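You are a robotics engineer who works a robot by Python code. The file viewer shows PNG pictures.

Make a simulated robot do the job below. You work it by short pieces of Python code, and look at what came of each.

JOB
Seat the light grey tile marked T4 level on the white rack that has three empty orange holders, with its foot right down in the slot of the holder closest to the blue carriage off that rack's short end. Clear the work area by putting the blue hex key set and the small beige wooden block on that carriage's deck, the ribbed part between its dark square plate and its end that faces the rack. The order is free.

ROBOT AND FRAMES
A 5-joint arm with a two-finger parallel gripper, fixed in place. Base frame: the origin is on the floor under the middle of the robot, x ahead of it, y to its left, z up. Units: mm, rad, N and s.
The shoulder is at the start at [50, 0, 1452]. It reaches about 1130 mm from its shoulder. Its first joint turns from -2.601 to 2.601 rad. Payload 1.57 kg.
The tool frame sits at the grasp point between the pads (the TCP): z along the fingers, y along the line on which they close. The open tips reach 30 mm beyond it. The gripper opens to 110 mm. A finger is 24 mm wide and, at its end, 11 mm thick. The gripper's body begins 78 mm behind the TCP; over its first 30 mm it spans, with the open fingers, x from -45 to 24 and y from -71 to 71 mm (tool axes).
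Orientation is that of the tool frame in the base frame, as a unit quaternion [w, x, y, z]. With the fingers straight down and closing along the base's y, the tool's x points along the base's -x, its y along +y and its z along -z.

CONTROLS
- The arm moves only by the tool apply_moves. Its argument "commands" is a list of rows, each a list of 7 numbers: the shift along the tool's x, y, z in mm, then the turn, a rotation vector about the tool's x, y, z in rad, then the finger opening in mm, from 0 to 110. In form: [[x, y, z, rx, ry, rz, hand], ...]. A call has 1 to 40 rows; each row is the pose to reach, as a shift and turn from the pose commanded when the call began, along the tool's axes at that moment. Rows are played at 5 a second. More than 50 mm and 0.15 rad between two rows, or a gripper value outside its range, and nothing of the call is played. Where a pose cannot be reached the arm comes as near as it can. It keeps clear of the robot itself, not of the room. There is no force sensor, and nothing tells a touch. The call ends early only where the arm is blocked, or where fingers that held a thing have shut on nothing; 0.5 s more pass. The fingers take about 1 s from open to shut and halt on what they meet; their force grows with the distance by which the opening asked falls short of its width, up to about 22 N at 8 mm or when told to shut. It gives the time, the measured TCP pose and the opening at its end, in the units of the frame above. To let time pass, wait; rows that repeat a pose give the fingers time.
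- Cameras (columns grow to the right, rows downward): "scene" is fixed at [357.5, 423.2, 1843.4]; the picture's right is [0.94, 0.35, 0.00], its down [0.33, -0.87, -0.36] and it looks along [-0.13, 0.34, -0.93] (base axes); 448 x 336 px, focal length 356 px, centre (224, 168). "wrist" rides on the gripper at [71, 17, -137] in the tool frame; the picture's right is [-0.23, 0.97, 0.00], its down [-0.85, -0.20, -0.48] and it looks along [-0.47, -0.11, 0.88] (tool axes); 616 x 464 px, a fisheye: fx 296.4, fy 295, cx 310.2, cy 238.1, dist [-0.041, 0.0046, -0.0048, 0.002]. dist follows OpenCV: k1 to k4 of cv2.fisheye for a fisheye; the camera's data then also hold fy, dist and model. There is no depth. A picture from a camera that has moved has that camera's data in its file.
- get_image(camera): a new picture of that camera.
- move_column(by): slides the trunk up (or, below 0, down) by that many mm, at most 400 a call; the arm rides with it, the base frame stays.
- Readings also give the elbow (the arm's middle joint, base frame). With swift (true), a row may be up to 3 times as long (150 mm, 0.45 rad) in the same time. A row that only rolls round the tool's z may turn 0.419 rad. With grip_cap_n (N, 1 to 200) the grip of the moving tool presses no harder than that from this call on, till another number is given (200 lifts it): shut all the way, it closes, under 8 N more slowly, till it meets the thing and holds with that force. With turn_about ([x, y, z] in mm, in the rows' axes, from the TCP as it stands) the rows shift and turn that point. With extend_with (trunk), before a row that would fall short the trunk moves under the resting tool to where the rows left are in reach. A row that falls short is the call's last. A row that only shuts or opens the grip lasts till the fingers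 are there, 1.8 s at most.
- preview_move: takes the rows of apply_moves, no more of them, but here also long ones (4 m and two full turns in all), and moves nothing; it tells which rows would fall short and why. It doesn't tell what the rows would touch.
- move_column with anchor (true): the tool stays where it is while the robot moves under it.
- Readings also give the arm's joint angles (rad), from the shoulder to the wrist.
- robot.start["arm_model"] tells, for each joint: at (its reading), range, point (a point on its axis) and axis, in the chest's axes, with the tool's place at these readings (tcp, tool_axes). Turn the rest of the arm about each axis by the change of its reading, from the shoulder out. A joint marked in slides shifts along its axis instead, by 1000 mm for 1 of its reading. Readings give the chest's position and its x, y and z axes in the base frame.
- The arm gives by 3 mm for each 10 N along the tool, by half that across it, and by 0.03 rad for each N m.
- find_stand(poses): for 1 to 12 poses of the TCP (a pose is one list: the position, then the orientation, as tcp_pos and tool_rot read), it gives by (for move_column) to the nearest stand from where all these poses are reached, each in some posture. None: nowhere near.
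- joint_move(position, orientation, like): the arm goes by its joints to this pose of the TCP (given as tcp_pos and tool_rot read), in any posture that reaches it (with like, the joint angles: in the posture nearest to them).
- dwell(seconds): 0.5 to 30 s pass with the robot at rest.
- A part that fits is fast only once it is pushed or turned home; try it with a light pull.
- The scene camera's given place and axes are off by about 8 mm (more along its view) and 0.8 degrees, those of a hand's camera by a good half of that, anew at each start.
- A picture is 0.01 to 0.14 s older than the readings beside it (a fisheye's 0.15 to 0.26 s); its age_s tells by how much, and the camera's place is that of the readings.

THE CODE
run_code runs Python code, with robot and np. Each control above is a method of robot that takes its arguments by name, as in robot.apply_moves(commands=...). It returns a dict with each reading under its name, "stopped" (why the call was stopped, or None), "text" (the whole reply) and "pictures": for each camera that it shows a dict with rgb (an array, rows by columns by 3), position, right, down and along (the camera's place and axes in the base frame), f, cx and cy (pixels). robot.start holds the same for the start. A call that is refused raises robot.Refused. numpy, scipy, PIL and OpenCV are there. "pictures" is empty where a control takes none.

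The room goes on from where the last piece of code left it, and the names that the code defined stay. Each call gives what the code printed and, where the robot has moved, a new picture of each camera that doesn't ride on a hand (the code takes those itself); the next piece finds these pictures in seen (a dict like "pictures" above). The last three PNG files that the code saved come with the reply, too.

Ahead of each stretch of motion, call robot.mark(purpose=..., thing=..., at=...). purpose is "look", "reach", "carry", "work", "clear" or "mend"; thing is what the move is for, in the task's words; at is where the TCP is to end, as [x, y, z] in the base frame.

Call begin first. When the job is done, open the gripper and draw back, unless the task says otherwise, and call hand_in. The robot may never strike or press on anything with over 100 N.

Request:
begin()

```text
The code runs in /workdir/runs/start0.
time_s: 0.0
tcp_pos: [-91.0, 602.4, 1213.4]
tool_rot: [0.0, 0.0, 1.0, 0.0]
grip_width: 109.8
joint angles: [-1.803, 0.0, 0.0, 0.098, 0.0, -1.571, 1.803]
elbow: [-69.1, 502.8, 1453.7]
trunk travel left (down, up): [-947.0, 23.0]
chest position: [0.9, -0.1, 1451.6]
chest axes: [[1.0, 0.0, 0.0003], [0.0, 1.0, -0.0001], [-0.0003, 0.0001, 1.0]]
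at 0 s; pictures: scene
```

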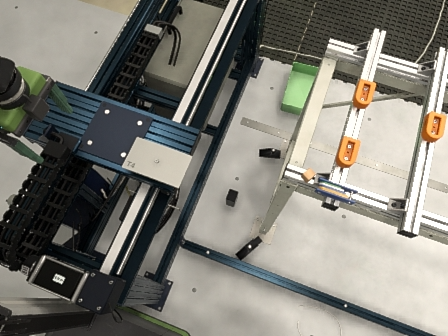

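```python
import numpy as np, cv2, json
from PIL import Image
s=robot.start
for k,v in s.items():
    if k!='pictures': print(k, v)
print({k:{kk:(vv if kk!='rgb' else vv.shape) for kk,vv in v.items()} for k,v in s['pictures'].items()})
sc=robot.get_image(camera='scene'); wr=robot.get_image(camera='wrist')
print(sc.keys())
P0=sc['pictures']['scene']; W0=wr['pictures']['wrist']
print({k:v for k,v in W0.items() if k!='rgb'})
Image.fromarray(P0['rgb']).resize((1344,1008),Image.LANCZOS).save('s0.png')
Image.fromarray(W0['rgb']).resize((1232,928),Image.LANCZOS).save('w0.png')
```

```text
stopped None
text time_s: 0.0
tcp_pos: [-91.0, 602.4, 1213.4]
tool_rot: [0.0, 0.0, 1.0, 0.0]
grip_width: 109.8
joint angles: [-1.803, 0.0, 0.0, 0.098, 0.0, -1.571, 1.803]
elbow: [-69.1, 502.8, 1453.7]
trunk travel left (down, up): [-947.0, 23.0]
chest position: [0.9, -0.1, 1451.6]
chest axes: [[1.0, 0.0, 0.0003], [0.0, 1.0, -0.0001], [-0.0003, 0.0001, 1.0]]
time_s 0.0
tcp_pos [-91.0, 602.4, 1213.4]
tool_rot [0.0, 0.0, 1.0, 0.0]
grip_width 109.8
joint angles [-1.803, 0.0, 0.0, 0.098, 0.0, -1.571, 1.803]
elbow [-69.1, 502.8, 1453.7]
trunk travel left (down, up) [-947.0, 23.0]
chest position [0.9, -0.1, 1451.6]
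chest axes [[1.0, 0.0, 0.0003], [0.0, 1.0, -0.0001], [-0.0003, 0.0001, 1.0]]
arm_model {'at': [-1.80223, 0.0, 0.0, 0.09791, 0.0, -1.5708, 1.80223], 'range': [[-2.56563, 2.56563], [0.0, 0.0], [0.0, 0.0], [0.0, 0.38397], [-2.86234, 2.86234], [-2.00713, 2.00713], [-3.00197, 3.00197]], 'point': [[50.4, -0.1, -109.9], [50.4, -0.1, 0.1], [-41.4, 389.3, 0.2], [-68.4, 504.1, 0.2], [-68.4, 504.1, 0.2], [-91.3, 601.4, 0.2], [-91.4, 601.4, -64.8]], 'axis': [[-0.0003, 0.0001, -1.0], [0.0, 0.0, 0.0], [0.0, 0.0, 0.0], [-0.2293, 0.9734, 0.0001], [-0.2293, 0.9734, 0.0001], [0.9733, 0.2293, -0.0002], [-0.0002, 0.0, -1.0]], 'slides': [False, False, False, True, False, False, False], 'tcp': [-91.4, 601.4, -237.8], 'tool_axes': [[-1.0, 0.0, 0.0002], [0.0, 1.0, 0.0], [-0.0002, 0.0, -1.0]]}
{'scene': {'position': array([ 357.5,  423.2, 1843.4]), 'right': array([0.9369, 0.3497, 0.    ]), 'down': array([ 0.326 , -0.8735, -0.3616]), 'along': array([-0.1265,  0.3388, -0.9323]), 'f': 356.2, 'cx': 224.0, 'cy': 168.0, 'age_s': 0.04, 'rgb': (336, 448, 3)}, 'wrist': {'position': array([-164.6,  618.5, 1350.6]), 'right': array([2.273e-01, 9.738e-01, 6.000e-04]), 'down': array([ 0.8549, -0.1999,  0.4788]), 'along': array([ 0.4664, -0.1083, -0.8779]), 'f': 296.4, 'cx': 310.2, 'cy': 238.1, 'fy': 295.0, 'dist': array([-0.041 ,  0.0046, -0.0048,  0.002 ]), 'model': 'fisheye', 'age_s': 0.19, 'rgb': (464, 616, 3)}}
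dict_keys(['stopped', 'text', 'taken', 'pictures'])
{'position': array([-164.6,  618.5, 1350.6]), 'right': array([2.273e-01, 9.738e-01, 6.000e-04]), 'down': array([ 0.8549, -0.1999,  0.4788]), 'along': array([ 0.4664, -0.1083, -0.8779]), 'f': 296.4, 'cx': 310.2, 'cy': 238.1, 'fy': 295.0, 'dist': array([-0.041 ,  0.0046, -0.0048,  0.002 ]), 'model': 'fisheye', 'age_s': 0.19}
at 0 s; pictures: s0.png, w0.png
```

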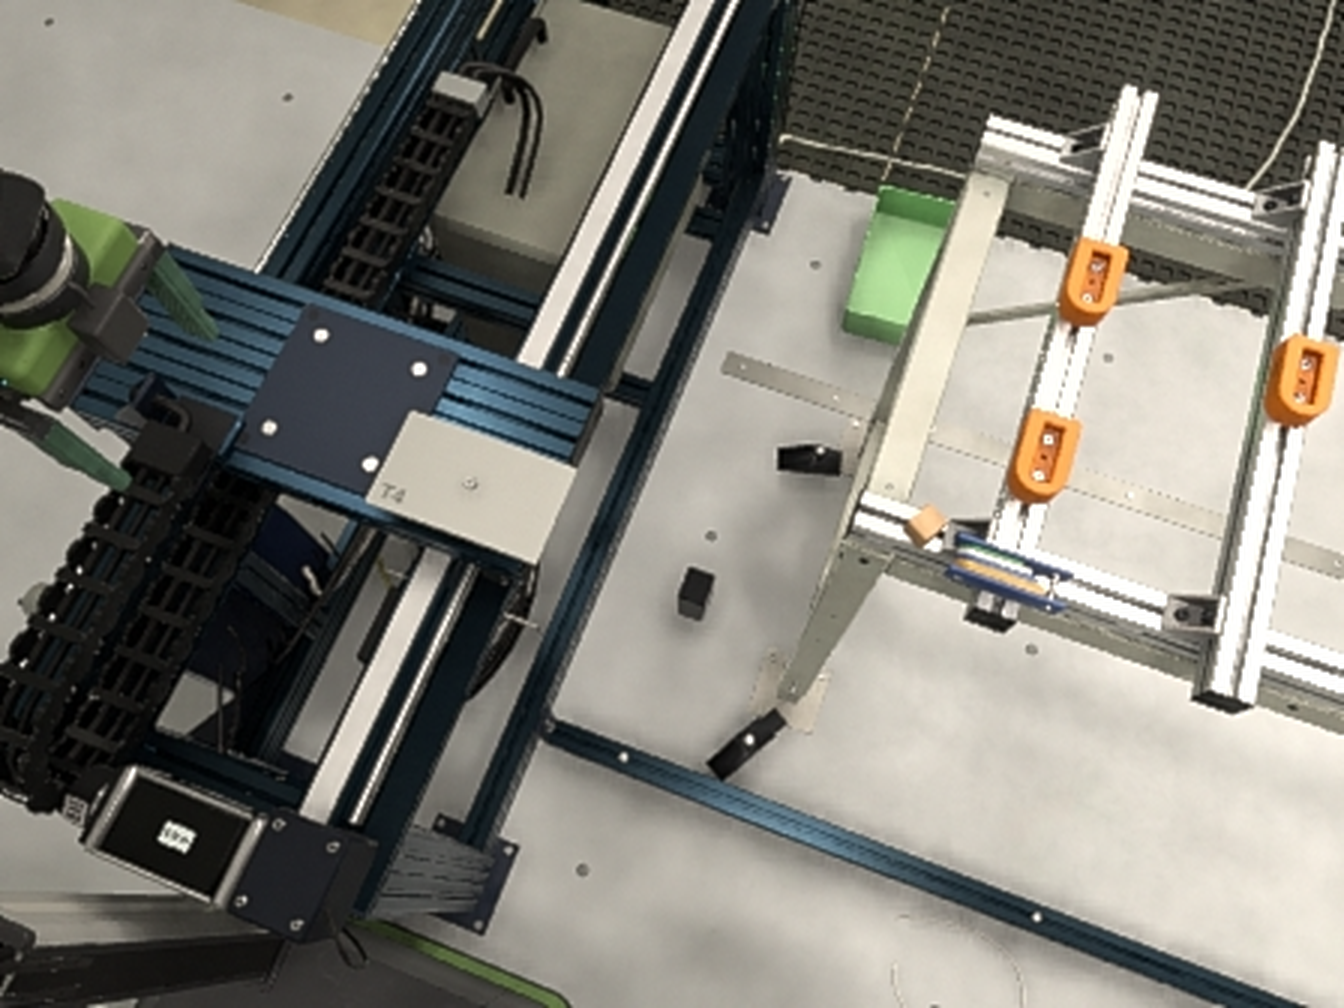

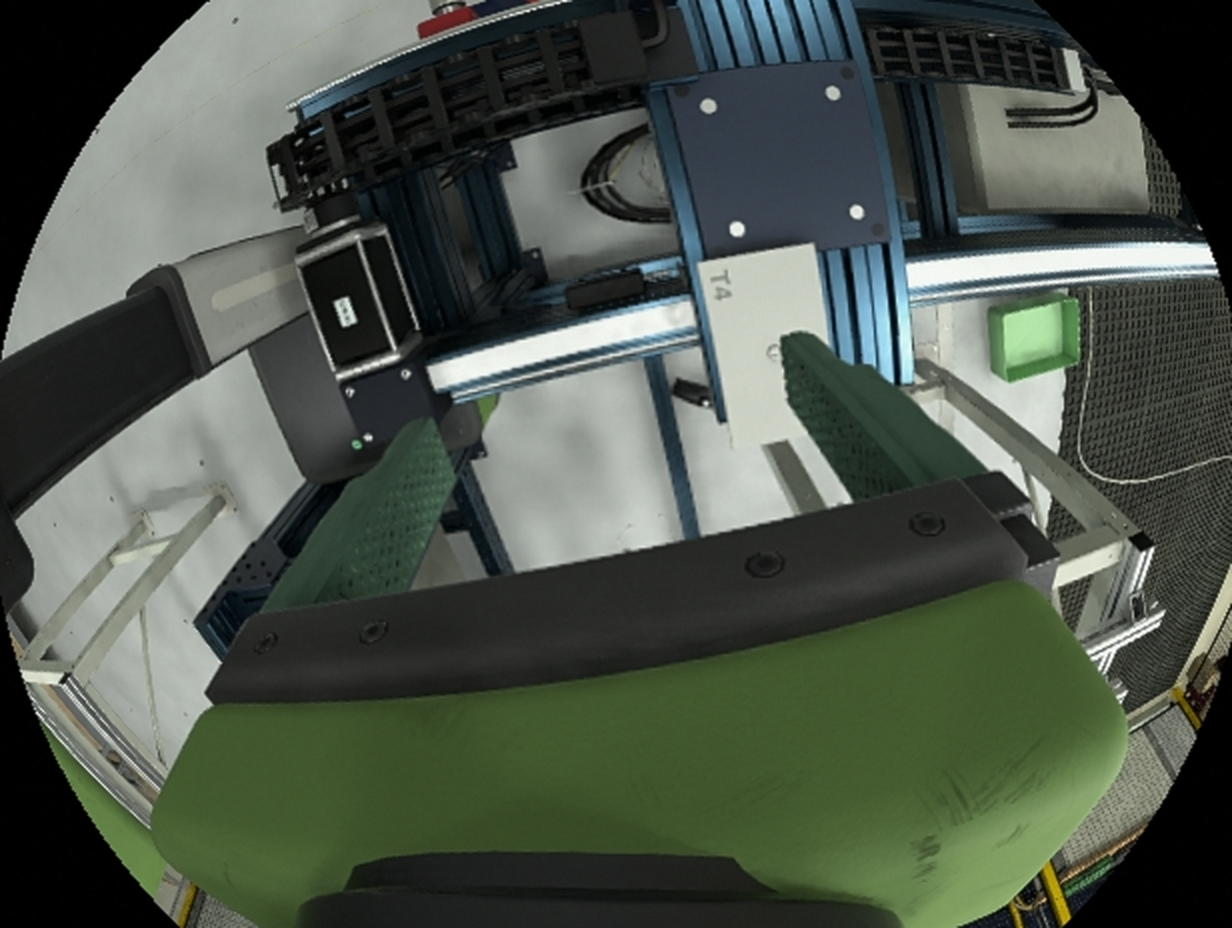

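```python
from scipy.spatial.transform import Rotation as Rot
def ray(P,u,v):
    if P.get('model')=='fisheye':
        K=np.array([[P['f'],0,P['cx']],[0,P['fy'],P['cy']],[0,0,1]])
        xd=(u-P['cx'])/P['f']; yd=(v-P['cy'])/P['fy']; td=np.hypot(xd,yd); k=P['dist']; t=td
        for _ in range(20):
            t=td/(1+k[0]*t**2+k[1]*t**4+k[2]*t**6+k[3]*t**8)
        s_=np.sin(t)/max(td,1e-9); d=np.array([xd*s_,yd*s_,np.cos(t)])
    else:
        d=np.array([(u-P['cx'])/P['f'],(v-P['cy'])/P['f'],1.])
    w=d[0]*np.array(P['right'])+d[1]*np.array(P['down'])+d[2]*np.array(P['along'])
    return np.array(P['position'],float),w/np.linalg.norm(w)
def proj(P,X):
    X=np.asarray(X,float); d=X-np.array(P['position'])
    x,y,z=d@np.array(P['right']),d@np.array(P['down']),d@np.array(P['along'])
    if P.get('model')=='fisheye':
        r=np.hypot(x,y); t=np.arctan2(r,z); k=P['dist']; td=t*(1+k[0]*t**2+k[1]*t**4+k[2]*t**6+k[3]*t**8)
        return np.stack([P['cx']+P['f']*td*x/np.maximum(r,1e-9),P['cy']+P['fy']*td*y/np.maximum(r,1e-9)],-1)
    return np.stack([P['cx']+P['f']*x/z,P['cy']+P['f']*y/z],-1)
def onz(P,u,v,z):
    o,d=ray(P,u,v); return o+d*(z-o[2])/d[2]
def tri(obs):
    A=np.zeros((3,3));b=np.zeros(3)
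    for P,u,v in obs:
        o,d=ray(P,u,v); M=np.eye(3)-np.outer(d,d); A+=M;b+=M@o
    X=np.linalg.solve(A,b)
    return X.round(1),[ (proj(P,X)-[u,v]).round(1).tolist() for P,u,v in obs]
def avg(cam,n=8):
    ps=[robot.get_image(camera=cam)['pictures'][cam] for _ in range(n)]
    P=dict(ps[-1]); P['rgb']=np.mean([p['rgb'].astype(float) for p in ps],0).round().astype(np.uint8); return P
from PIL import ImageDraw
def crop(P,x0,y0,x1,y1,name,k=None,grid=10,pts=None,gamma=1.0,lines=None):
    if k is None: k=max(1,int(min(1200/(x1-x0),1000/(y1-y0))))
    a=P['rgb'][y0:y1,x0:x1]
    if gamma!=1: a=(255*(a/255.)**gamma).astype(np.uint8)
    im=Image.fromarray(a).resize(((x1-x0)*k,(y1-y0)*k),Image.BICUBIC)
    d=ImageDraw.Draw(im)
    f=lambda u,v:((u-x0+.5)*k,(v-y0+.5)*k)
    for u in range((x0//grid+1)*grid,x1,grid):
        X=f(u,0)[0]; d.line([X,0,X,8],fill=(255,0,0)); d.text((X-8,9),str(u),fill=(255,0,0))
        for v in range((y0//grid+1)*grid,y1,grid):
            Y=f(0,v)[1]; d.ellipse([X-1,Y-1,X+1,Y+1],fill=(255,0,0))
    for v in range((y0//grid+1)*grid,y1,grid):
        Y=f(0,v)[1]; d.line([0,Y,8,Y],fill=(255,0,0)); d.text((10,Y-5),str(v),fill=(255,0,0))
    if pts is not None:
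        for p in pts:
            X,Y=f(*p); d.ellipse([X-3,Y-3,X+3,Y+3],outline=(255,0,255))
    if lines is not None:
        for L in lines:
            d.line([f(*p) for p in L],fill=(255,0,255))
    im.save(name)
P0=avg('scene',12); W0=avg('wrist',8)
crop(P0,105,105,215,205,'a.png')
crop(P0,290,125,380,220,'b.png')
crop(W0,320,100,480,240,'c.png')
print(robot.get_image(camera='scene')['text'])
```

```text
taken
at 0 s; pictures: a.png, b.png, c.png
```

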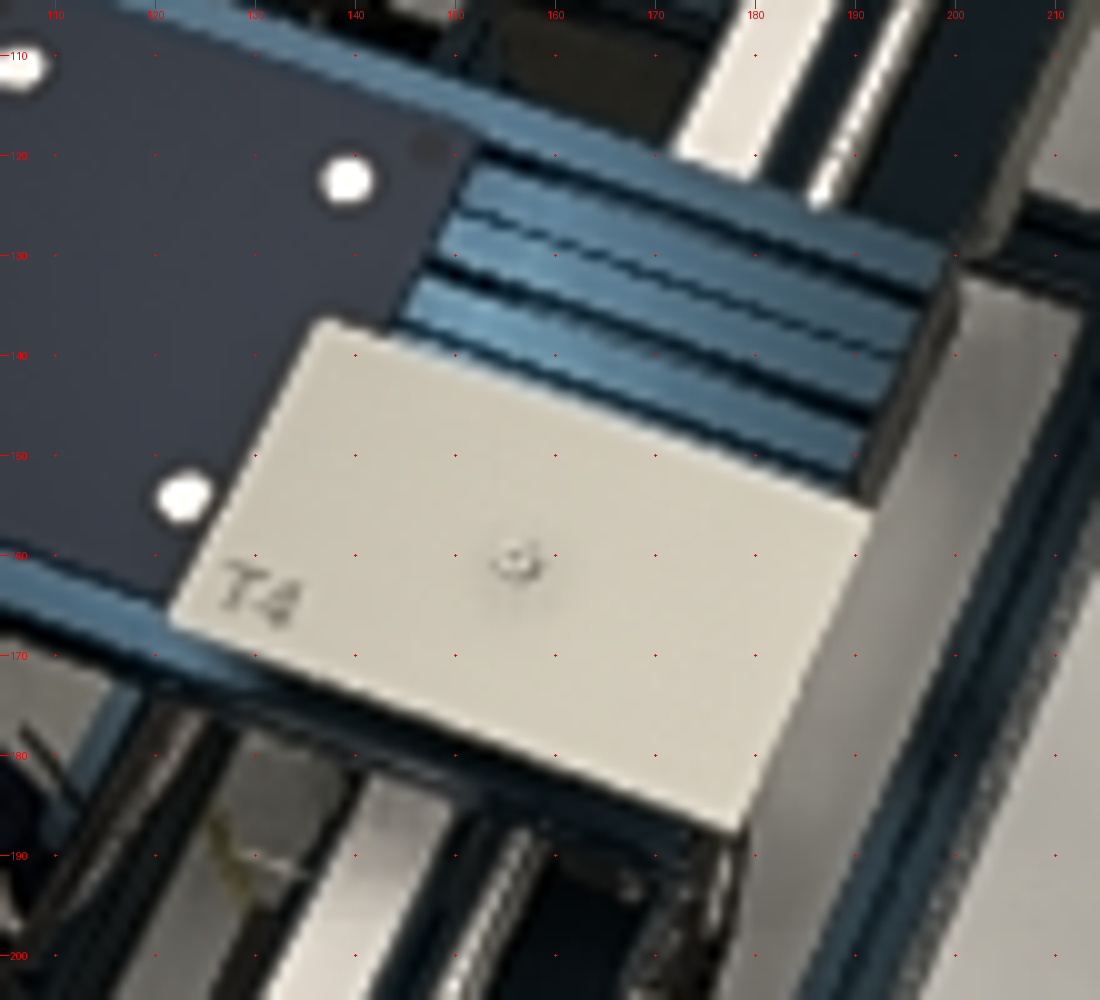

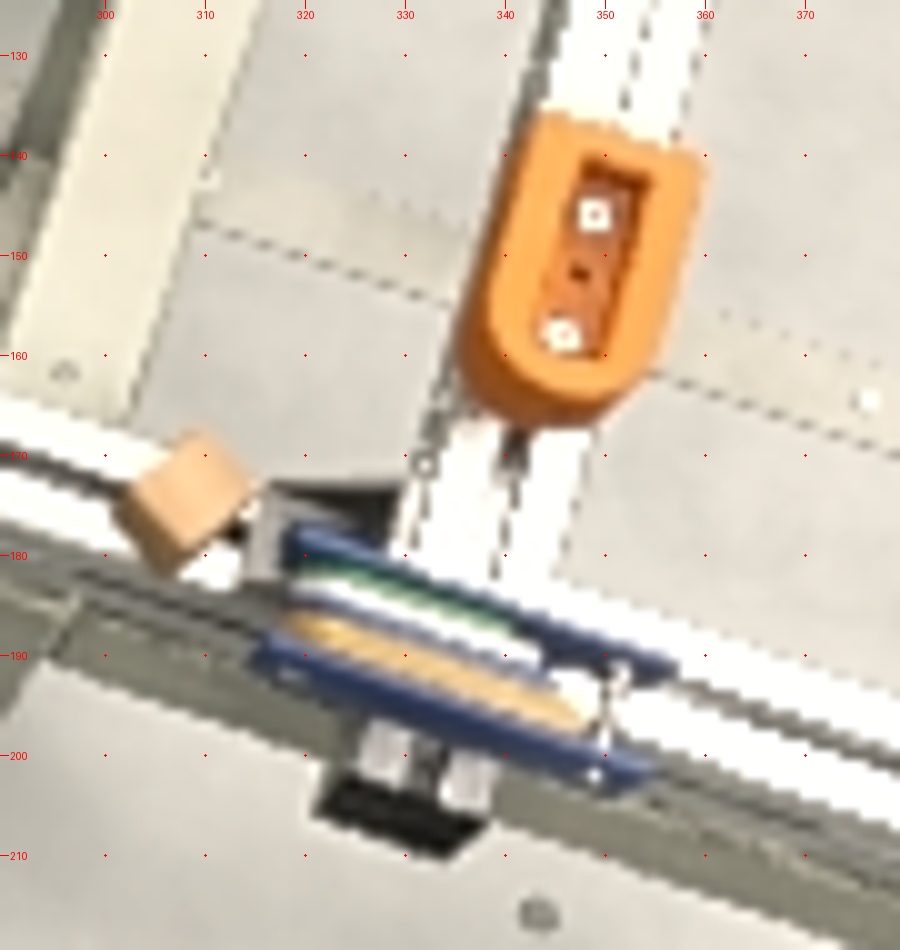

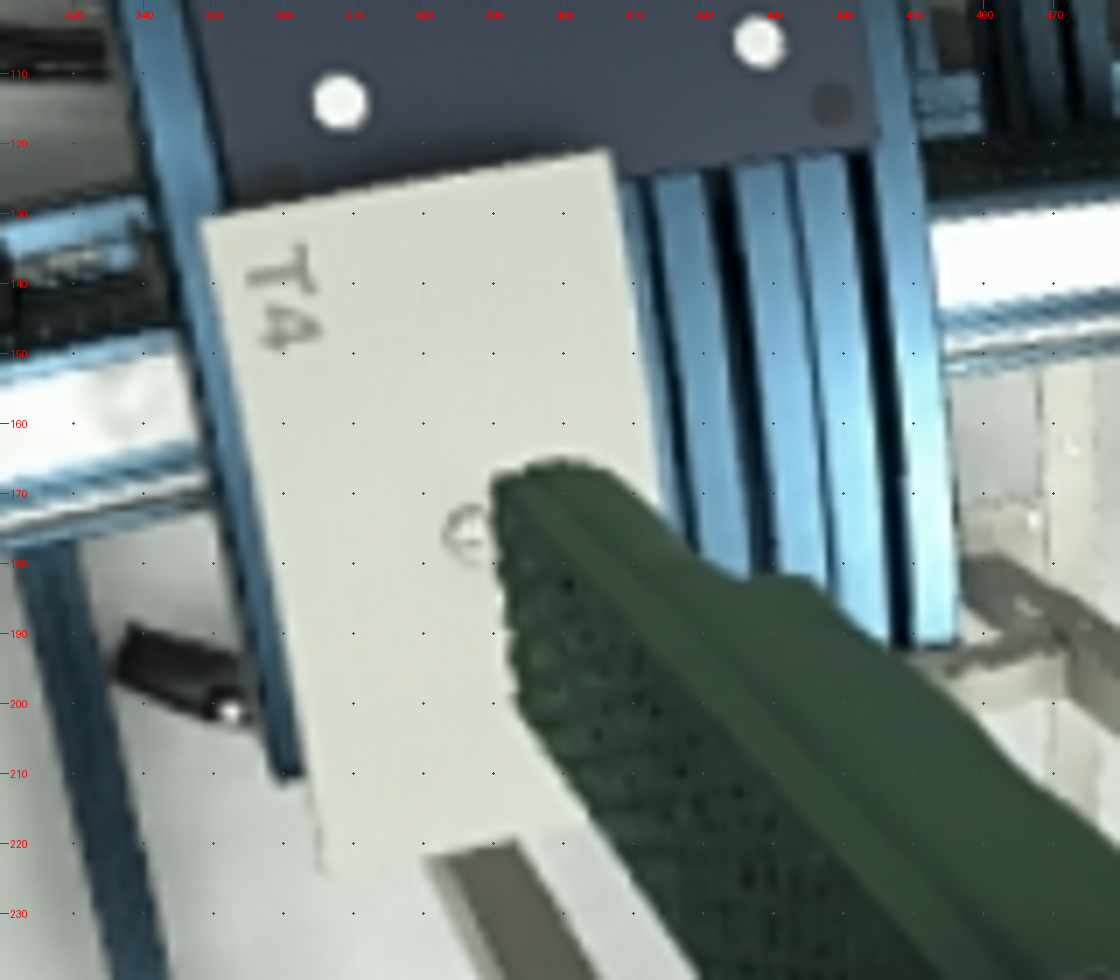

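```python
pairs={'tile T4 corner':((121.2,166.2),(348.2,131.2)),'tile far-left':((136.3,136.1),(406.7,120.8)),'tile near right':((178.2,187.8),(366,224.5)),
'screw':((156.1,160.6),(387.3,175.8)),'pl1':((122.9,154.1),(368.2,114.1)),'pl2':((139.1,122.4),(428.1,105.5)),'pl3':((106.5,111.2),(416.3,46.2)),'pl4':((89.4,142.2),(354,52.8)),
'deck far end':((199,129),(456.5,191.5)),'plate corner':((152.3,118.7),(444.6,120.6))}
for k,(a,b) in pairs.items(): print(k,tri([(P0,*a),(W0,*b)]))
for z in (900,950,1000,1050):
    print(z,'holder',onz(P0,347.8,151,z).round(),'h2',onz(P0,364.5,93,z).round(),'h3',onz(P0,435,126,z).round(),'block',onz(P0,308.5,173.5,z).round(),'hex',onz(P0,335,190,z).round())
```

```text
tile T4 corner (array([-78.8, 677.4, 829.7]), [[-2.1, 2.5], [5.6, 0.5]])
tile far-left (array([-80.6, 789.2, 822.3]), [[-1.2, 2.5], [4.7, 0.0]])
tile near right (array([111.8, 677.1, 825.8]), [[-1.5, 2.3], [4.0, 0.3]])
screw (array([ 16.1, 732.1, 832.8]), [[-1.3, 2.3], [4.3, 0.2]])
pl1 (array([-101.2,  722.5,  806.6]), [[-1.7, 2.5], [5.1, 0.3]])
pl2 (array([-102.9,  846.5,  798.9]), [[-1.0, 2.5], [4.4, -0.1]])
pl3 (array([-226.2,  848.5,  793.6]), [[-1.0, 2.6], [4.7, -0.2]])
pl4 (array([-221.4,  722.2,  806.5]), [[-2.0, 2.4], [5.6, 0.5]])
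deck far end (array([ 91.1, 894.9, 795.7]), [[-0.7, 2.5], [3.6, -0.1]])
plate corner (array([-68.6, 877.5, 796.6]), [[-0.6, 2.0], [3.3, -0.2]])
900 holder [547. 941. 900.] h2 [ 550. 1151.  900.] h3 [ 771. 1111.  900.] block [459. 834. 900.] hex [541. 812. 900.]
950 holder [537. 913. 950.] h2 [ 539. 1113.  950.] h3 [ 749. 1075.  950.] block [454. 812. 950.] hex [531. 792. 950.]
1000 holder [ 527.  886. 1000.] h2 [ 529. 1074. 1000.] h3 [ 727. 1038. 1000.] block [ 448.  790. 1000.] hex [ 521.  771. 1000.]
1050 holder [ 517.  858. 1050.] h2 [ 519. 1035. 1050.] h3 [ 705. 1002. 1050.] block [ 443.  769. 1050.] hex [ 512.  751. 1050.]
at 0 s; pictures: none, as the robot has not moved
```

```python
for rows in ([[0,0,z,0,0,0,110] for z in (10,20,30,40,50,60,80,100,150,200)],[[0,0,-z,0,0,0,110] for z in (10,20,30,40)],[[0,y,0,0,0,0,110] for y in (100,200,250,280,300,320)]):
    r=robot.preview_move(commands=rows); print(r,'\n')
def quat(R): 
    q=Rot.from_matrix(R).as_quat(); return [float(q[3]),float(q[0]),float(q[1]),float(q[2])]
def mat(q): return Rot.from_quat([q[1],q[2],q[3],q[0]]).as_matrix()
for p in ([465,860,860],[440,800,860],[555,960,900],[16,732,830]):
    print(p,robot.find_stand(poses=[p+[0,0,1,0]]))
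crop(P0,0,40,120,200,'a.png',gamma=0.7)
crop(P0,0,170,200,336,'b.png',gamma=0.6,grid=20)
crop(P0,240,20,448,260,'c.png',gamma=1.3,grid=20)
```

```text
{'stopped': None, 'text': "would fall short: row 1, 2, 3, 4, 5, 6, 7, 8, 9, 10 (row 1: the arm can't take that pose from this posture; short by 10.0 mm and 0.0 rad; the last pose is in reach with the trunk moved by -200.0 mm; with extend_with the robot looks for a place from which the rows are in reach)", 'would fall short': "row 1, 2, 3, 4, 5, 6, 7, 8, 9, 10 (row 1: the arm can't take that pose from this posture; short by 10.0 mm and 0.0 rad; the last pose is in reach with the trunk moved by -200.0 mm; with extend_with the robot looks for a place from which the rows are in reach)", 'pictures': {}} 

{'stopped': None, 'text': "would fall short: row 1, 2, 3, 4 (row 1: the arm can't take that pose from this posture; short by 10.0 mm and 0.0 rad; no clear posture reaches the last pose from here; with extend_with the robot looks for a place from which the rows are in reach)", 'would fall short': "row 1, 2, 3, 4 (row 1: the arm can't take that pose from this posture; short by 10.0 mm and 0.0 rad; no clear posture reaches the last pose from here; with extend_with the robot looks for a place from which the rows are in reach)", 'pictures': {}} 

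{'stopped': None, 'text': 'would fall short: row 5, 6 (row 5: joint 2 at its end (1 is at the shoulder); short by 17.0 mm and 0.0 rad; no clear posture reaches the last pose from here; with extend_with the robot looks for a place from which the rows are in reach)', 'would fall short': 'row 5, 6 (row 5: joint 2 at its end (1 is at the shoulder); short by 17.0 mm and 0.0 rad; no clear posture reaches the last pose from here; with extend_with the robot looks for a place from which the rows are in reach)', 'pictures': {}} 

[465, 860, 860] {'stopped': None, 'text': 'by: None', 'by': None, 'pictures': {}}
[440, 800, 860] {'stopped': None, 'text': 'by: None', 'by': None, 'pictures': {}}
[555, 960, 900] {'stopped': None, 'text': 'by: None', 'by': None, 'pictures': {}}
[16, 732, 830] {'stopped': None, 'text': 'by: None', 'by': None, 'pictures': {}}
at 0 s; pictures: scene, a.png, b.png, c.png
```

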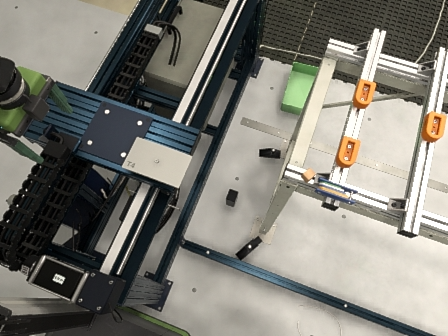

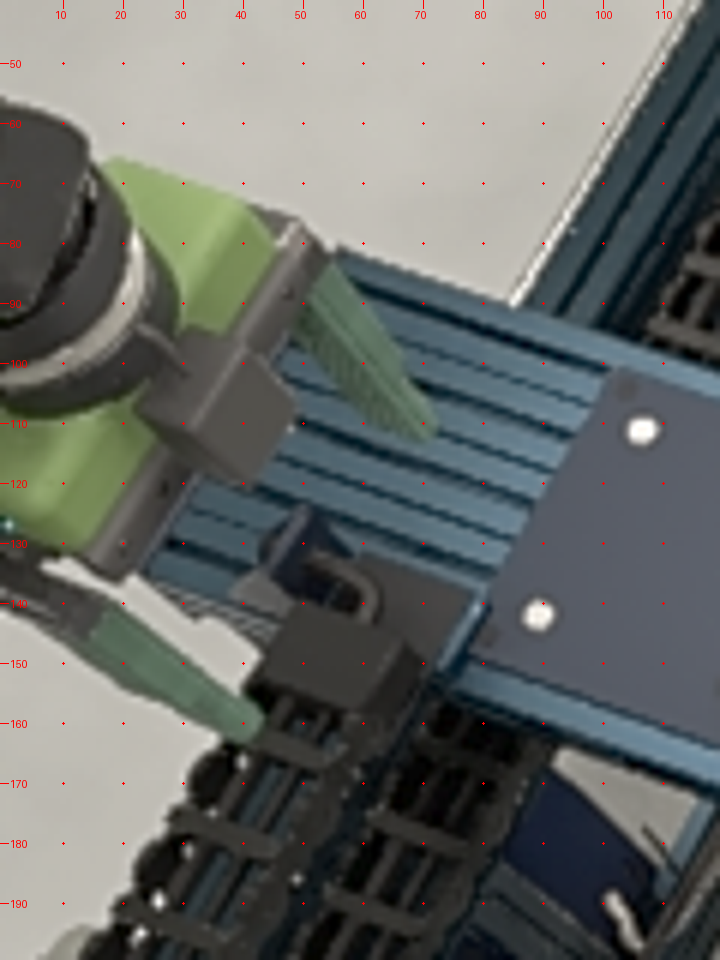

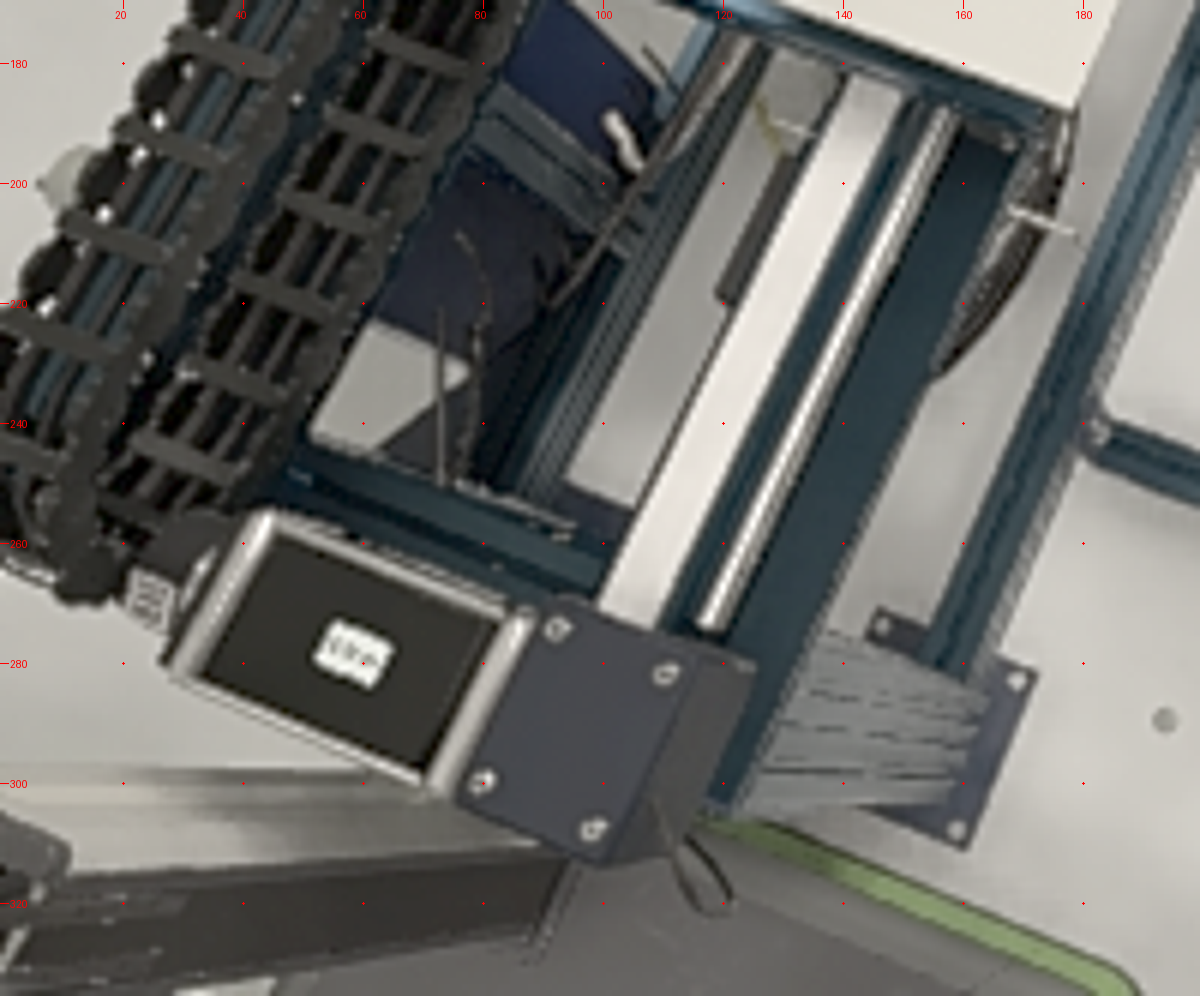

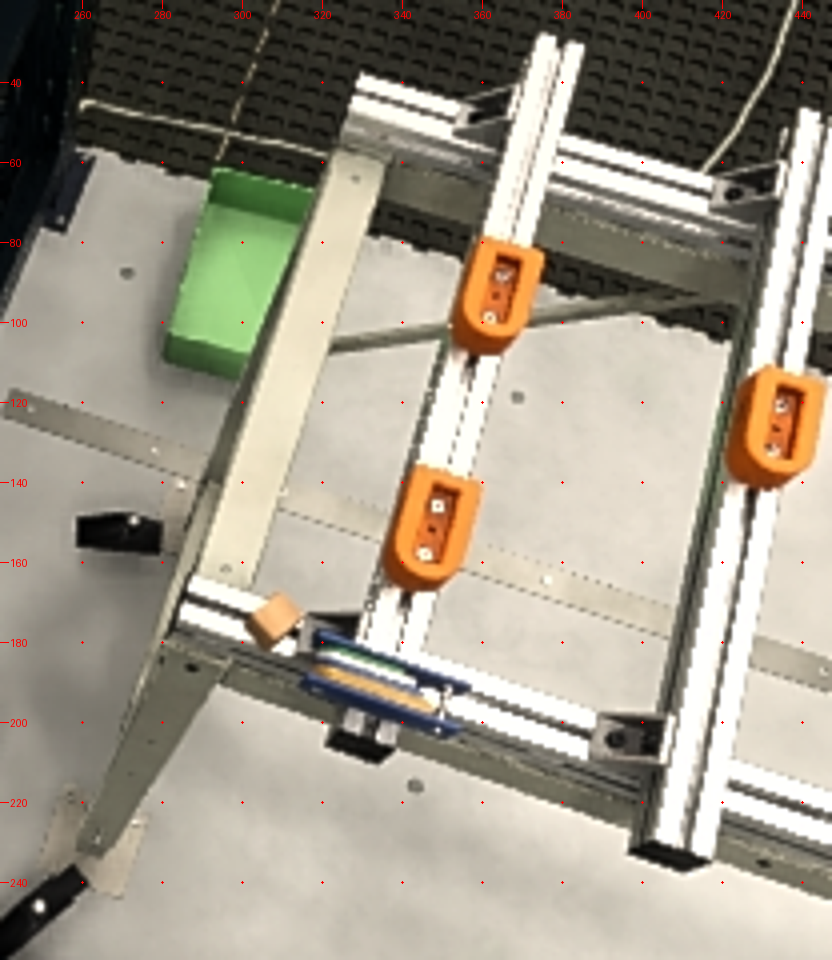

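```python
AM=robot.start['arm_model']
LT=238.0
def Rax(a,t): return Rot.from_rotvec(np.array(a,float)/np.linalg.norm(a)*t).as_matrix()
# ideal model: azimuth th, radius r, wrist height h, roll q4, pitch q5, roll q6
def fk(th,r,h,q4,q5,q6):
    Rz=Rax([0,0,1],th)
    # local: x radial, y left, z up ; at q5=0 tool z = radial
    R0=np.array([[0,0,1],[0,1,0],[-1,0,0]],float)
    R=Rz@Rax([1,0,0],q4)@Rax([0,-1,0],q5)@R0@Rax([0,0,1],q6)
    w=np.array([50.4,0,h])+Rz@np.array([r,0,0])
    return w+R[:,2]*LT,R
print(fk(1.80223,618,1451.6,0,-np.pi/2,1.80223))
for p in ([16,732,1213],[16,732,1100],[16,732,1000],[16,732,900],[16,732,860],[300,732,830],[300,732,700],[300,732,900]):
    print(p,robot.find_stand(poses=[p+[0,0,1,0]])['by'])
print(robot.preview_move(commands=[[0,0,383,0,0,0,110]])['text'])
print(robot.preview_move(commands=[[-107,130,383,0,0,0,110]])['text'])
for sgn in (1,-1):
    for dx in (12,-12):
        X=np.array([-91+dx,602.4+55*sgn,1183.4]); print(sgn,dx,proj(P0,X).round(1),proj(W0,X).round(1))
crop(W0,120,150,480,330,'a.png',grid=20,gamma=0.7)
```

```text
(array([ -91.35264266,  601.52322341, 1213.6       ]), array([[-1.00000000e+00,  9.70926122e-18, -5.09310834e-17],
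       [-9.70926122e-18,  1.00000000e+00,  2.16124574e-16],
       [ 5.09310834e-17,  2.16124574e-16, -1.00000000e+00]]))
[16, 732, 1213] 0.0
[16, 732, 1100] None
[16, 732, 1000] None
[16, 732, 900] None
[16, 732, 860] None
[300, 732, 830] None
[300, 732, 700] None
[300, 732, 900] None
would fall short: row 1 (row 1: the arm can't take that pose from this posture; short by 382.0 mm and 0.0 rad; no clear posture reaches the last pose from here; with extend_with the robot looks for a place from which the rows are in reach)
would fall short: row 1 (row 1: the arm can't take that pose from this posture; short by 418.0 mm and 0.0 rad; no clear posture reaches the last pose from here; with extend_with the robot looks for a place from which the rows are in reach)
1 12 [ 68.6 116.6] [399.7 215.3]
1 -12 [ 58.6 113.1] [395.7 180.3]
-1 12 [ 41.3 161.9] [236. 249.]
-1 -12 [ 30.9 158.1] [223.7 217.6]
at 0 s; pictures: scene, a.png
```

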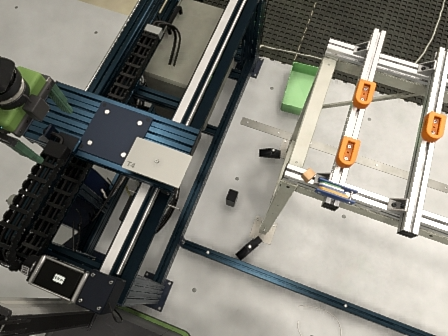

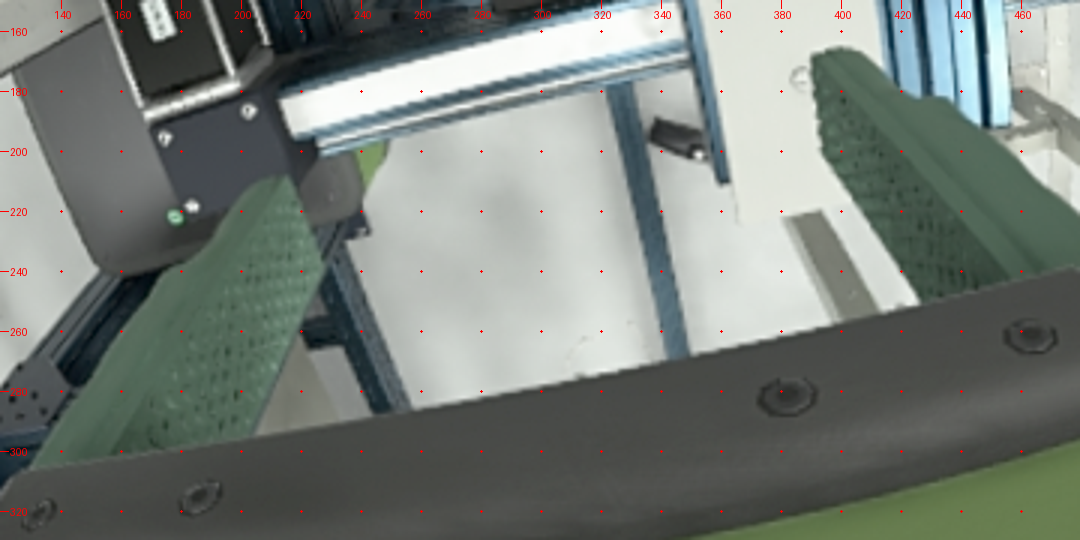

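```python
crop(W0,500,220,616,370,'a.png')
crop(W0,120,0,360,240,'b.png',gamma=0.6,grid=20)
pairs={'rack far corner':((329,38),(574,268)),'beam end':((377,28),(581,305)),'motor label':((58.5,278.5),(172.5,156)),'ms1':((92,274),(202.5,186.5)),'ms2':((80,299.5),(174.5,195.3)),'ms3':((98.3,307.8),(184,218.3)),'chain box':((62,152),(324,36))}
for k,(a,b) in pairs.items(): print(k,tri([(P0,*a),(W0,*b)]))
```

```text
rack far corner (array([ 398.8, 1354.1,  848.8]), [[-0.2, 3.3], [2.8, -0.3]])
beam end (array([ 534.5, 1403. ,  904.8]), [[-0.1, 2.0], [1.5, -0.1]])
motor label (array([-115.9,  320.8,  785.2]), [[-3.3, 1.4], [3.8, 1.1]])
ms1 (array([-31.9, 364.3, 784.4]), [[-3.0, 1.7], [4.0, 1.0]])
ms2 (array([-31.5, 291.8, 784.7]), [[-3.4, 1.7], [3.9, 1.0]])
ms3 (array([ 26.7, 290.4, 782.4]), [[-3.0, 1.8], [3.6, 0.8]])
chain box (array([-259.2,  662.7,  846.8]), [[0.3, -0.3], [-0.8, -0.1]])
at 0 s; pictures: a.png, b.png
```

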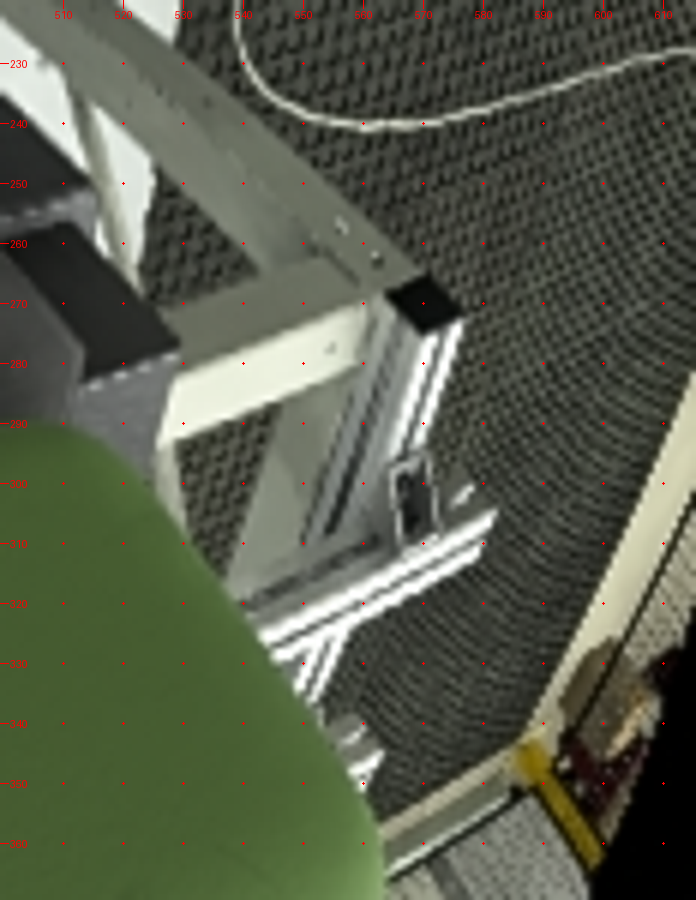

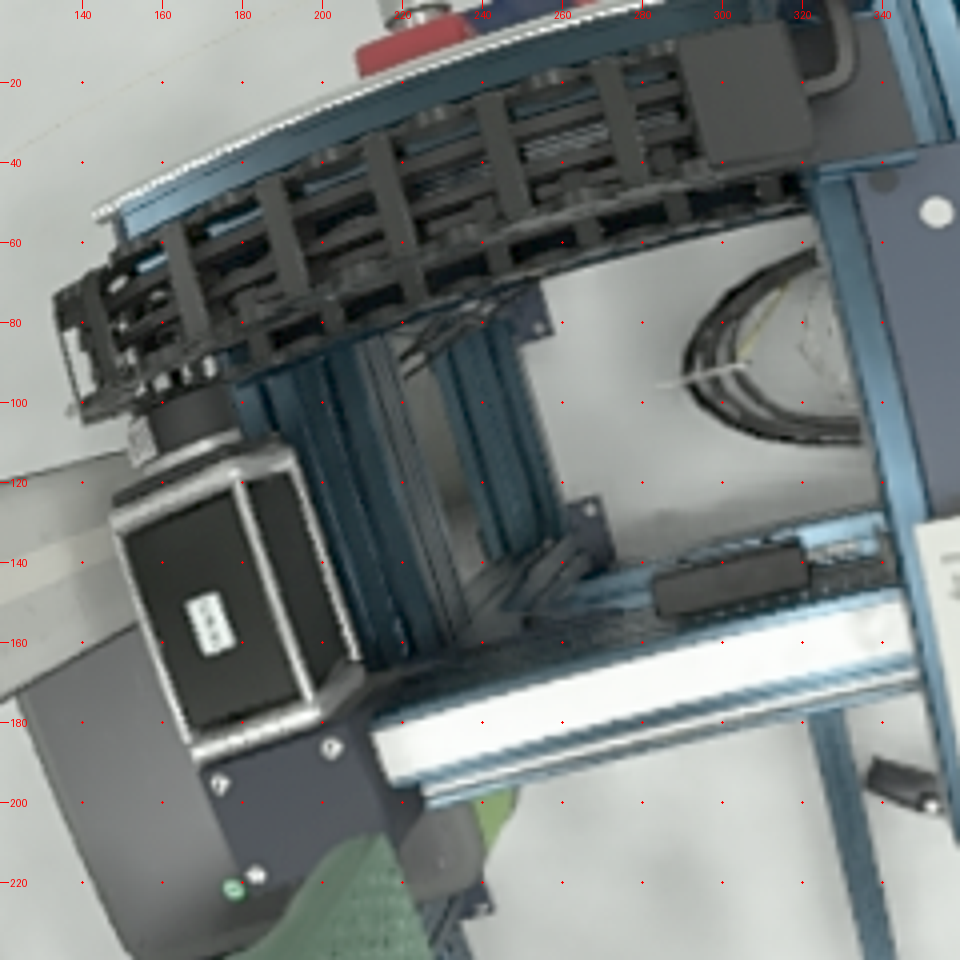

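```python
R0=np.array([[0,0,1],[0,1,0],[-1,0,0]],float)
def ik(p,R,sgn=-1):
    w=np.array(p,float)-LT*R[:,2]; th=np.arctan2(w[1],w[0]-50.4); r=np.hypot(w[1],w[0]-50.4)
    L=Rax([0,0,1],-th)@R; z=L[:,2]
    q5=sgn*np.arccos(np.clip(z[0],-1,1)); q4=np.arctan2(-sgn*z[1],sgn*z[2])
    M=(Rax([1,0,0],q4)@Rax([0,-1,0],q5)@R0).T@L; q6=np.arctan2(M[1,0],M[0,0])
    return np.array([th,r,w[2],q4,q5,q6])
J=np.array([1.80223,618.1,1451.6,0,-np.pi/2,1.80223]); G=110.; last=robot.start
def show(r):
    p,R=fk(*J); pm=np.array(r['tcp_pos']); Rm=mat(r['tool_rot'])
    print('t',r['time_s'],'stopped',r['stopped'],'tcp',pm,'cmd',p.round(1),'drot',Rot.from_matrix(Rm@R.T).as_rotvec().round(4),'grip',r['grip_width'],'q',r['joint angles'],'chest',r['chest position'])
def rows_from(Js,Gs):
    p0,Rr=fk(*J); rows=[]
    for j,g in zip(Js,Gs):
        p,R=fk(*j); rows.append([*map(float,Rr.T@(p-p0)),*map(float,Rot.from_matrix(Rr.T@R).as_rotvec()),float(g)])
    return rows
def ease(n): 
    t=np.arange(1,n+1)/n; return t if n<3 else 0.35*t+0.65*(0.5-0.5*np.cos(np.pi*t))
def play(Js,Gs,**kw):
    global J,G,last
    rows=rows_from(Js,Gs); pv=robot.preview_move(commands=rows)
    if 'fall short: row' in pv['text']: print('PREVIEW',pv['text']); return None
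    r=robot.apply_moves(commands=rows,**kw); J=np.array(Js[-1],float); G=Gs[-1]; last=r; show(r)
    if r['stopped']: print(r['text'])
    return r
def nrows(Jt,step,rstep):
    ps=[fk(*(J+(Jt-J)*t)) for t in np.linspace(0,1,21)]
    d=max(np.linalg.norm(a[0]-b[0]) for a,b in zip(ps,ps[1:]))*20
    a=max(Rot.from_matrix(a[1].T@b[1]).magnitude() for a,b in zip(ps,ps[1:]))*20
    return max(1,int(np.ceil(max(d/step,a/rstep))))
def goJ(Jt,g=None,step=32,rstep=0.1,**kw):
    Jt=np.array(Jt,float); Jt[2]=J[2]; g=G if g is None else g
    e=ease(nrows(Jt,step,rstep))
    return play([J+(Jt-J)*t for t in e],[G+(g-G)*t for t in e],**kw)
def col(by):
    global J,last
    r=robot.move_column(by=float(by)); J=J.copy(); J[2]+=by; last=r; show(r)
    if r['stopped']: print(r['text'])
    return r
WP={'0':W0}; W0['tcp']=np.array(robot.start['tcp_pos']); W0['R']=mat(robot.start['tool_rot']); W0['J']=J.copy()
def snap(name,n=6,save=True):
    P=avg('wrist',n); P['tcp']=np.array(last['tcp_pos']); P['R']=mat(last['tool_rot']); P['J']=J.copy(); WP[name]=P
    if save: crop(P,0,0,616,464,'w%s.png'%name,k=2,grid=50)
    return P
Rdown=np.diag([-1.,1,-1])
Rhex=Rax([0,1,0],-np.radians(22))@Rdown
Jh=ik([538,806,925],Rhex); print(Jh,fk(*Jh))
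robot.mark(purpose='reach',thing='blue hex key set',at=[538,806,925])
col(-180); snap('1')
Js=J.copy(); Jh[2]=J[2]
goJ(Js+(Jh-Js)*0.36); snap('2')
```

```text
[ 1.11168139e+00  8.99106961e+02  1.14566976e+03 -3.47490594e-01
 -1.40401547e+00  1.14101986e+00] (array([538., 806., 925.]), array([[-9.27183855e-01,  3.58890652e-18,  3.74606593e-01],
       [-2.09057390e-17,  1.00000000e+00, -1.08252380e-16],
       [-3.74606593e-01, -8.63232275e-17, -9.27183855e-01]]))
t 2.5 stopped None tcp [ -92.3  602.4 1032.5] cmd [ -91.4  601.6 1033.6] drot [-0. -0.  0.] grip 109.8 q [-1.803, 0.0, 0.0, 0.098, 0.0, -1.571, 1.803] chest [-0.8, 0.2, 1270.6]
t 4.6 stopped None tcp [  90.8  733.1 1036.2] cmd [  92.6  732.9 1035.9] drot [-0.0026  0.0036  0.0027] grip 109.8 q [-1.553, 0.0, 0.0, 0.199, -0.122, -1.513, 1.56] chest [-0.9, 0.3, 1270.3]
at 5 s; pictures: scene, w1.png, w2.png
```

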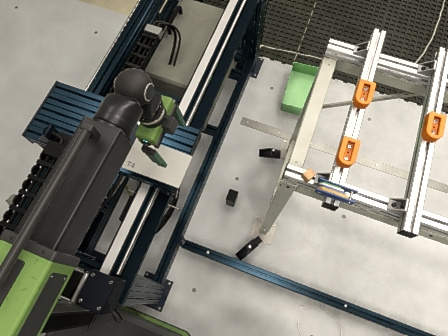

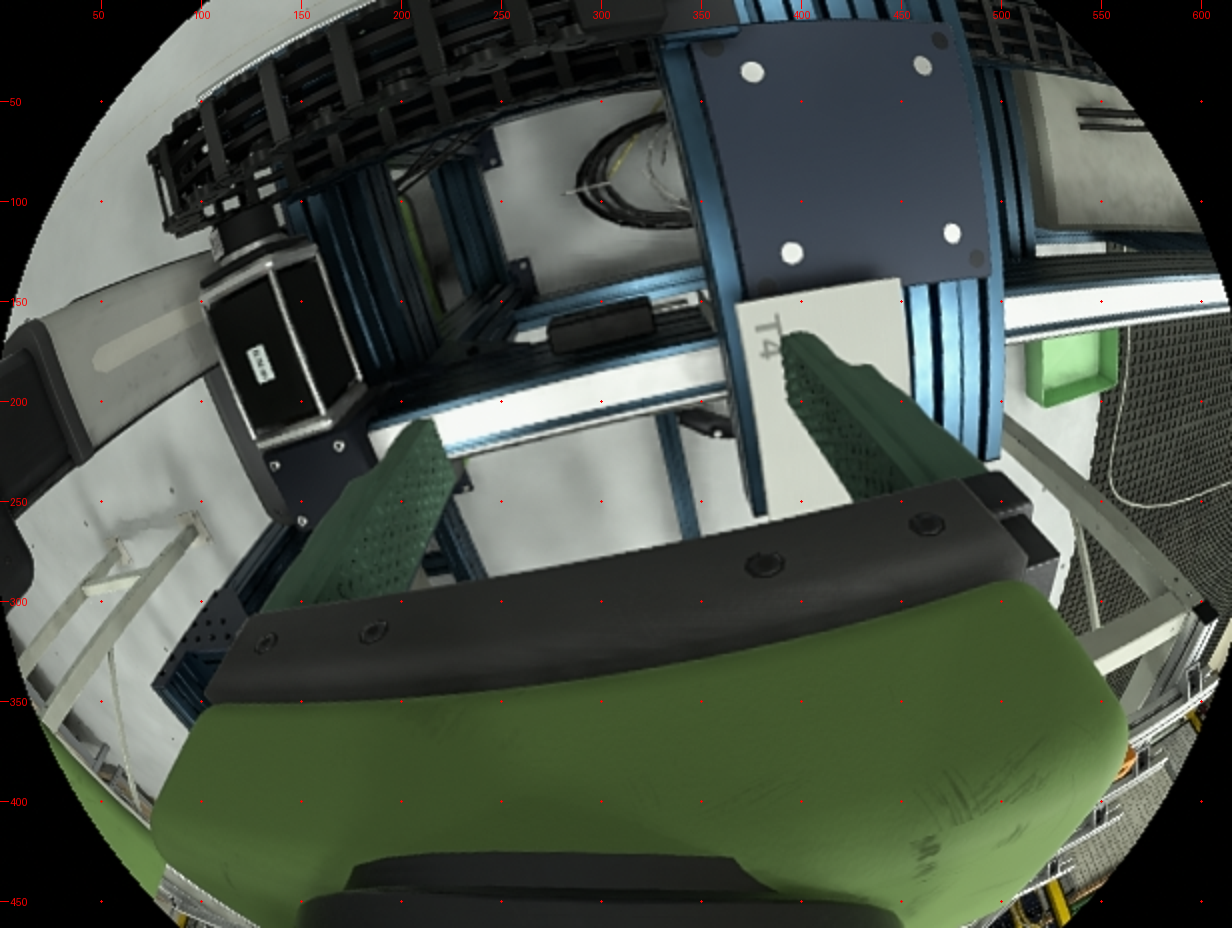

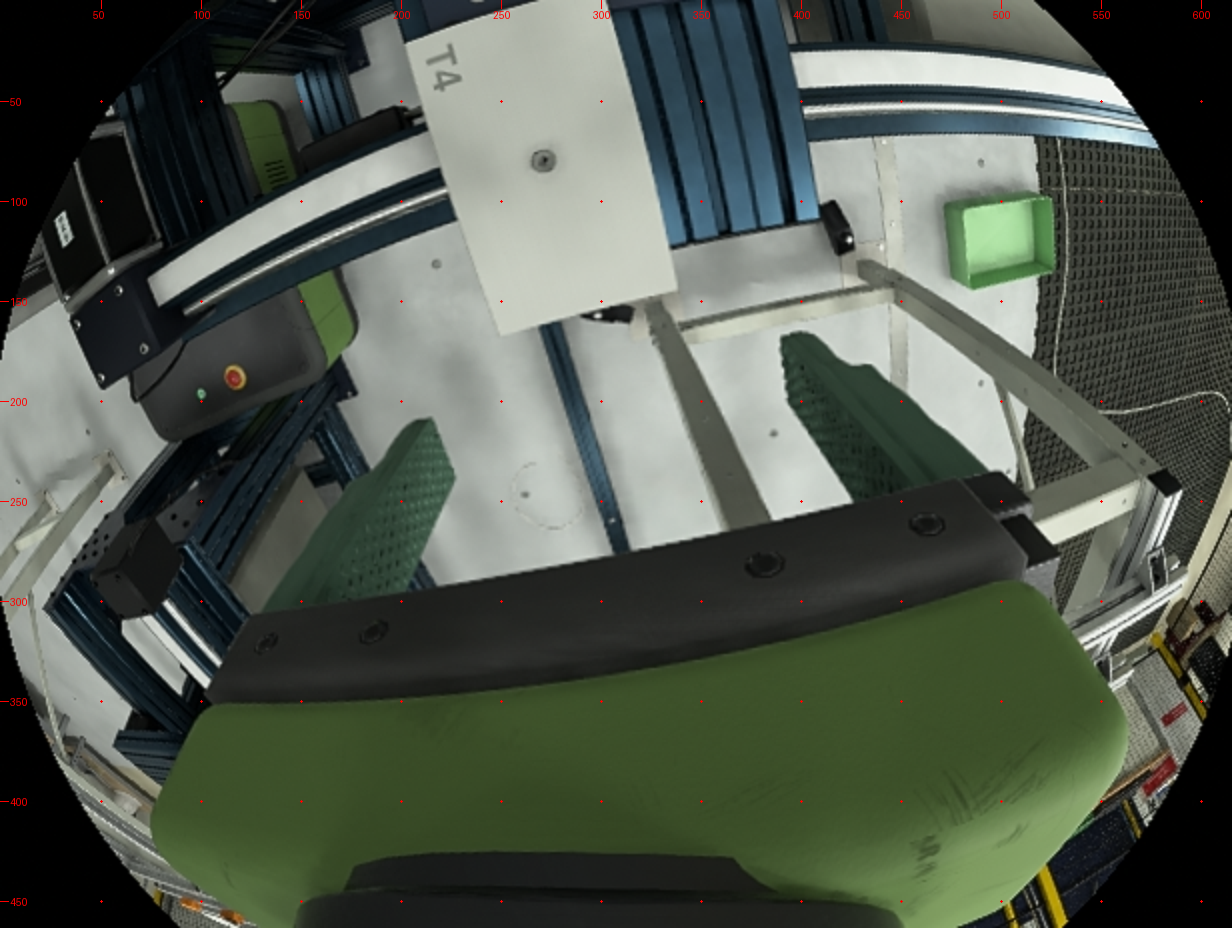

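```python
SP={'0':P0}; SP['2']=avg('scene',6)
goJ(Js+(Jh-Js)*0.84); snap('3'); SP['3']=avg('scene',6)
goJ(Jh); snap('4'); SP['4']=avg('scene',6)
```

```text
t 7.6 stopped None tcp [ 416.8  813.1 1046.1] cmd [ 417.3  810.8 1045.9] drot [ 0.0027 -0.0004  0.0024] grip 109.8 q [-1.222, 0.0, 0.0, 0.335, -0.291, -1.429, 1.244] chest [-0.7, 0.3, 1270.5]
t 9.2 stopped None tcp [ 537.2  803.3 1051.1] cmd [ 538.   806.  1050.9] drot [ 0.0032 -0.0002  0.0047] grip 109.8 q [-1.11, 0.0, 0.0, 0.377, -0.344, -1.4, 1.136] chest [-0.1, 0.1, 1271.9]
at 9 s; pictures: scene, w3.png, w4.png
```

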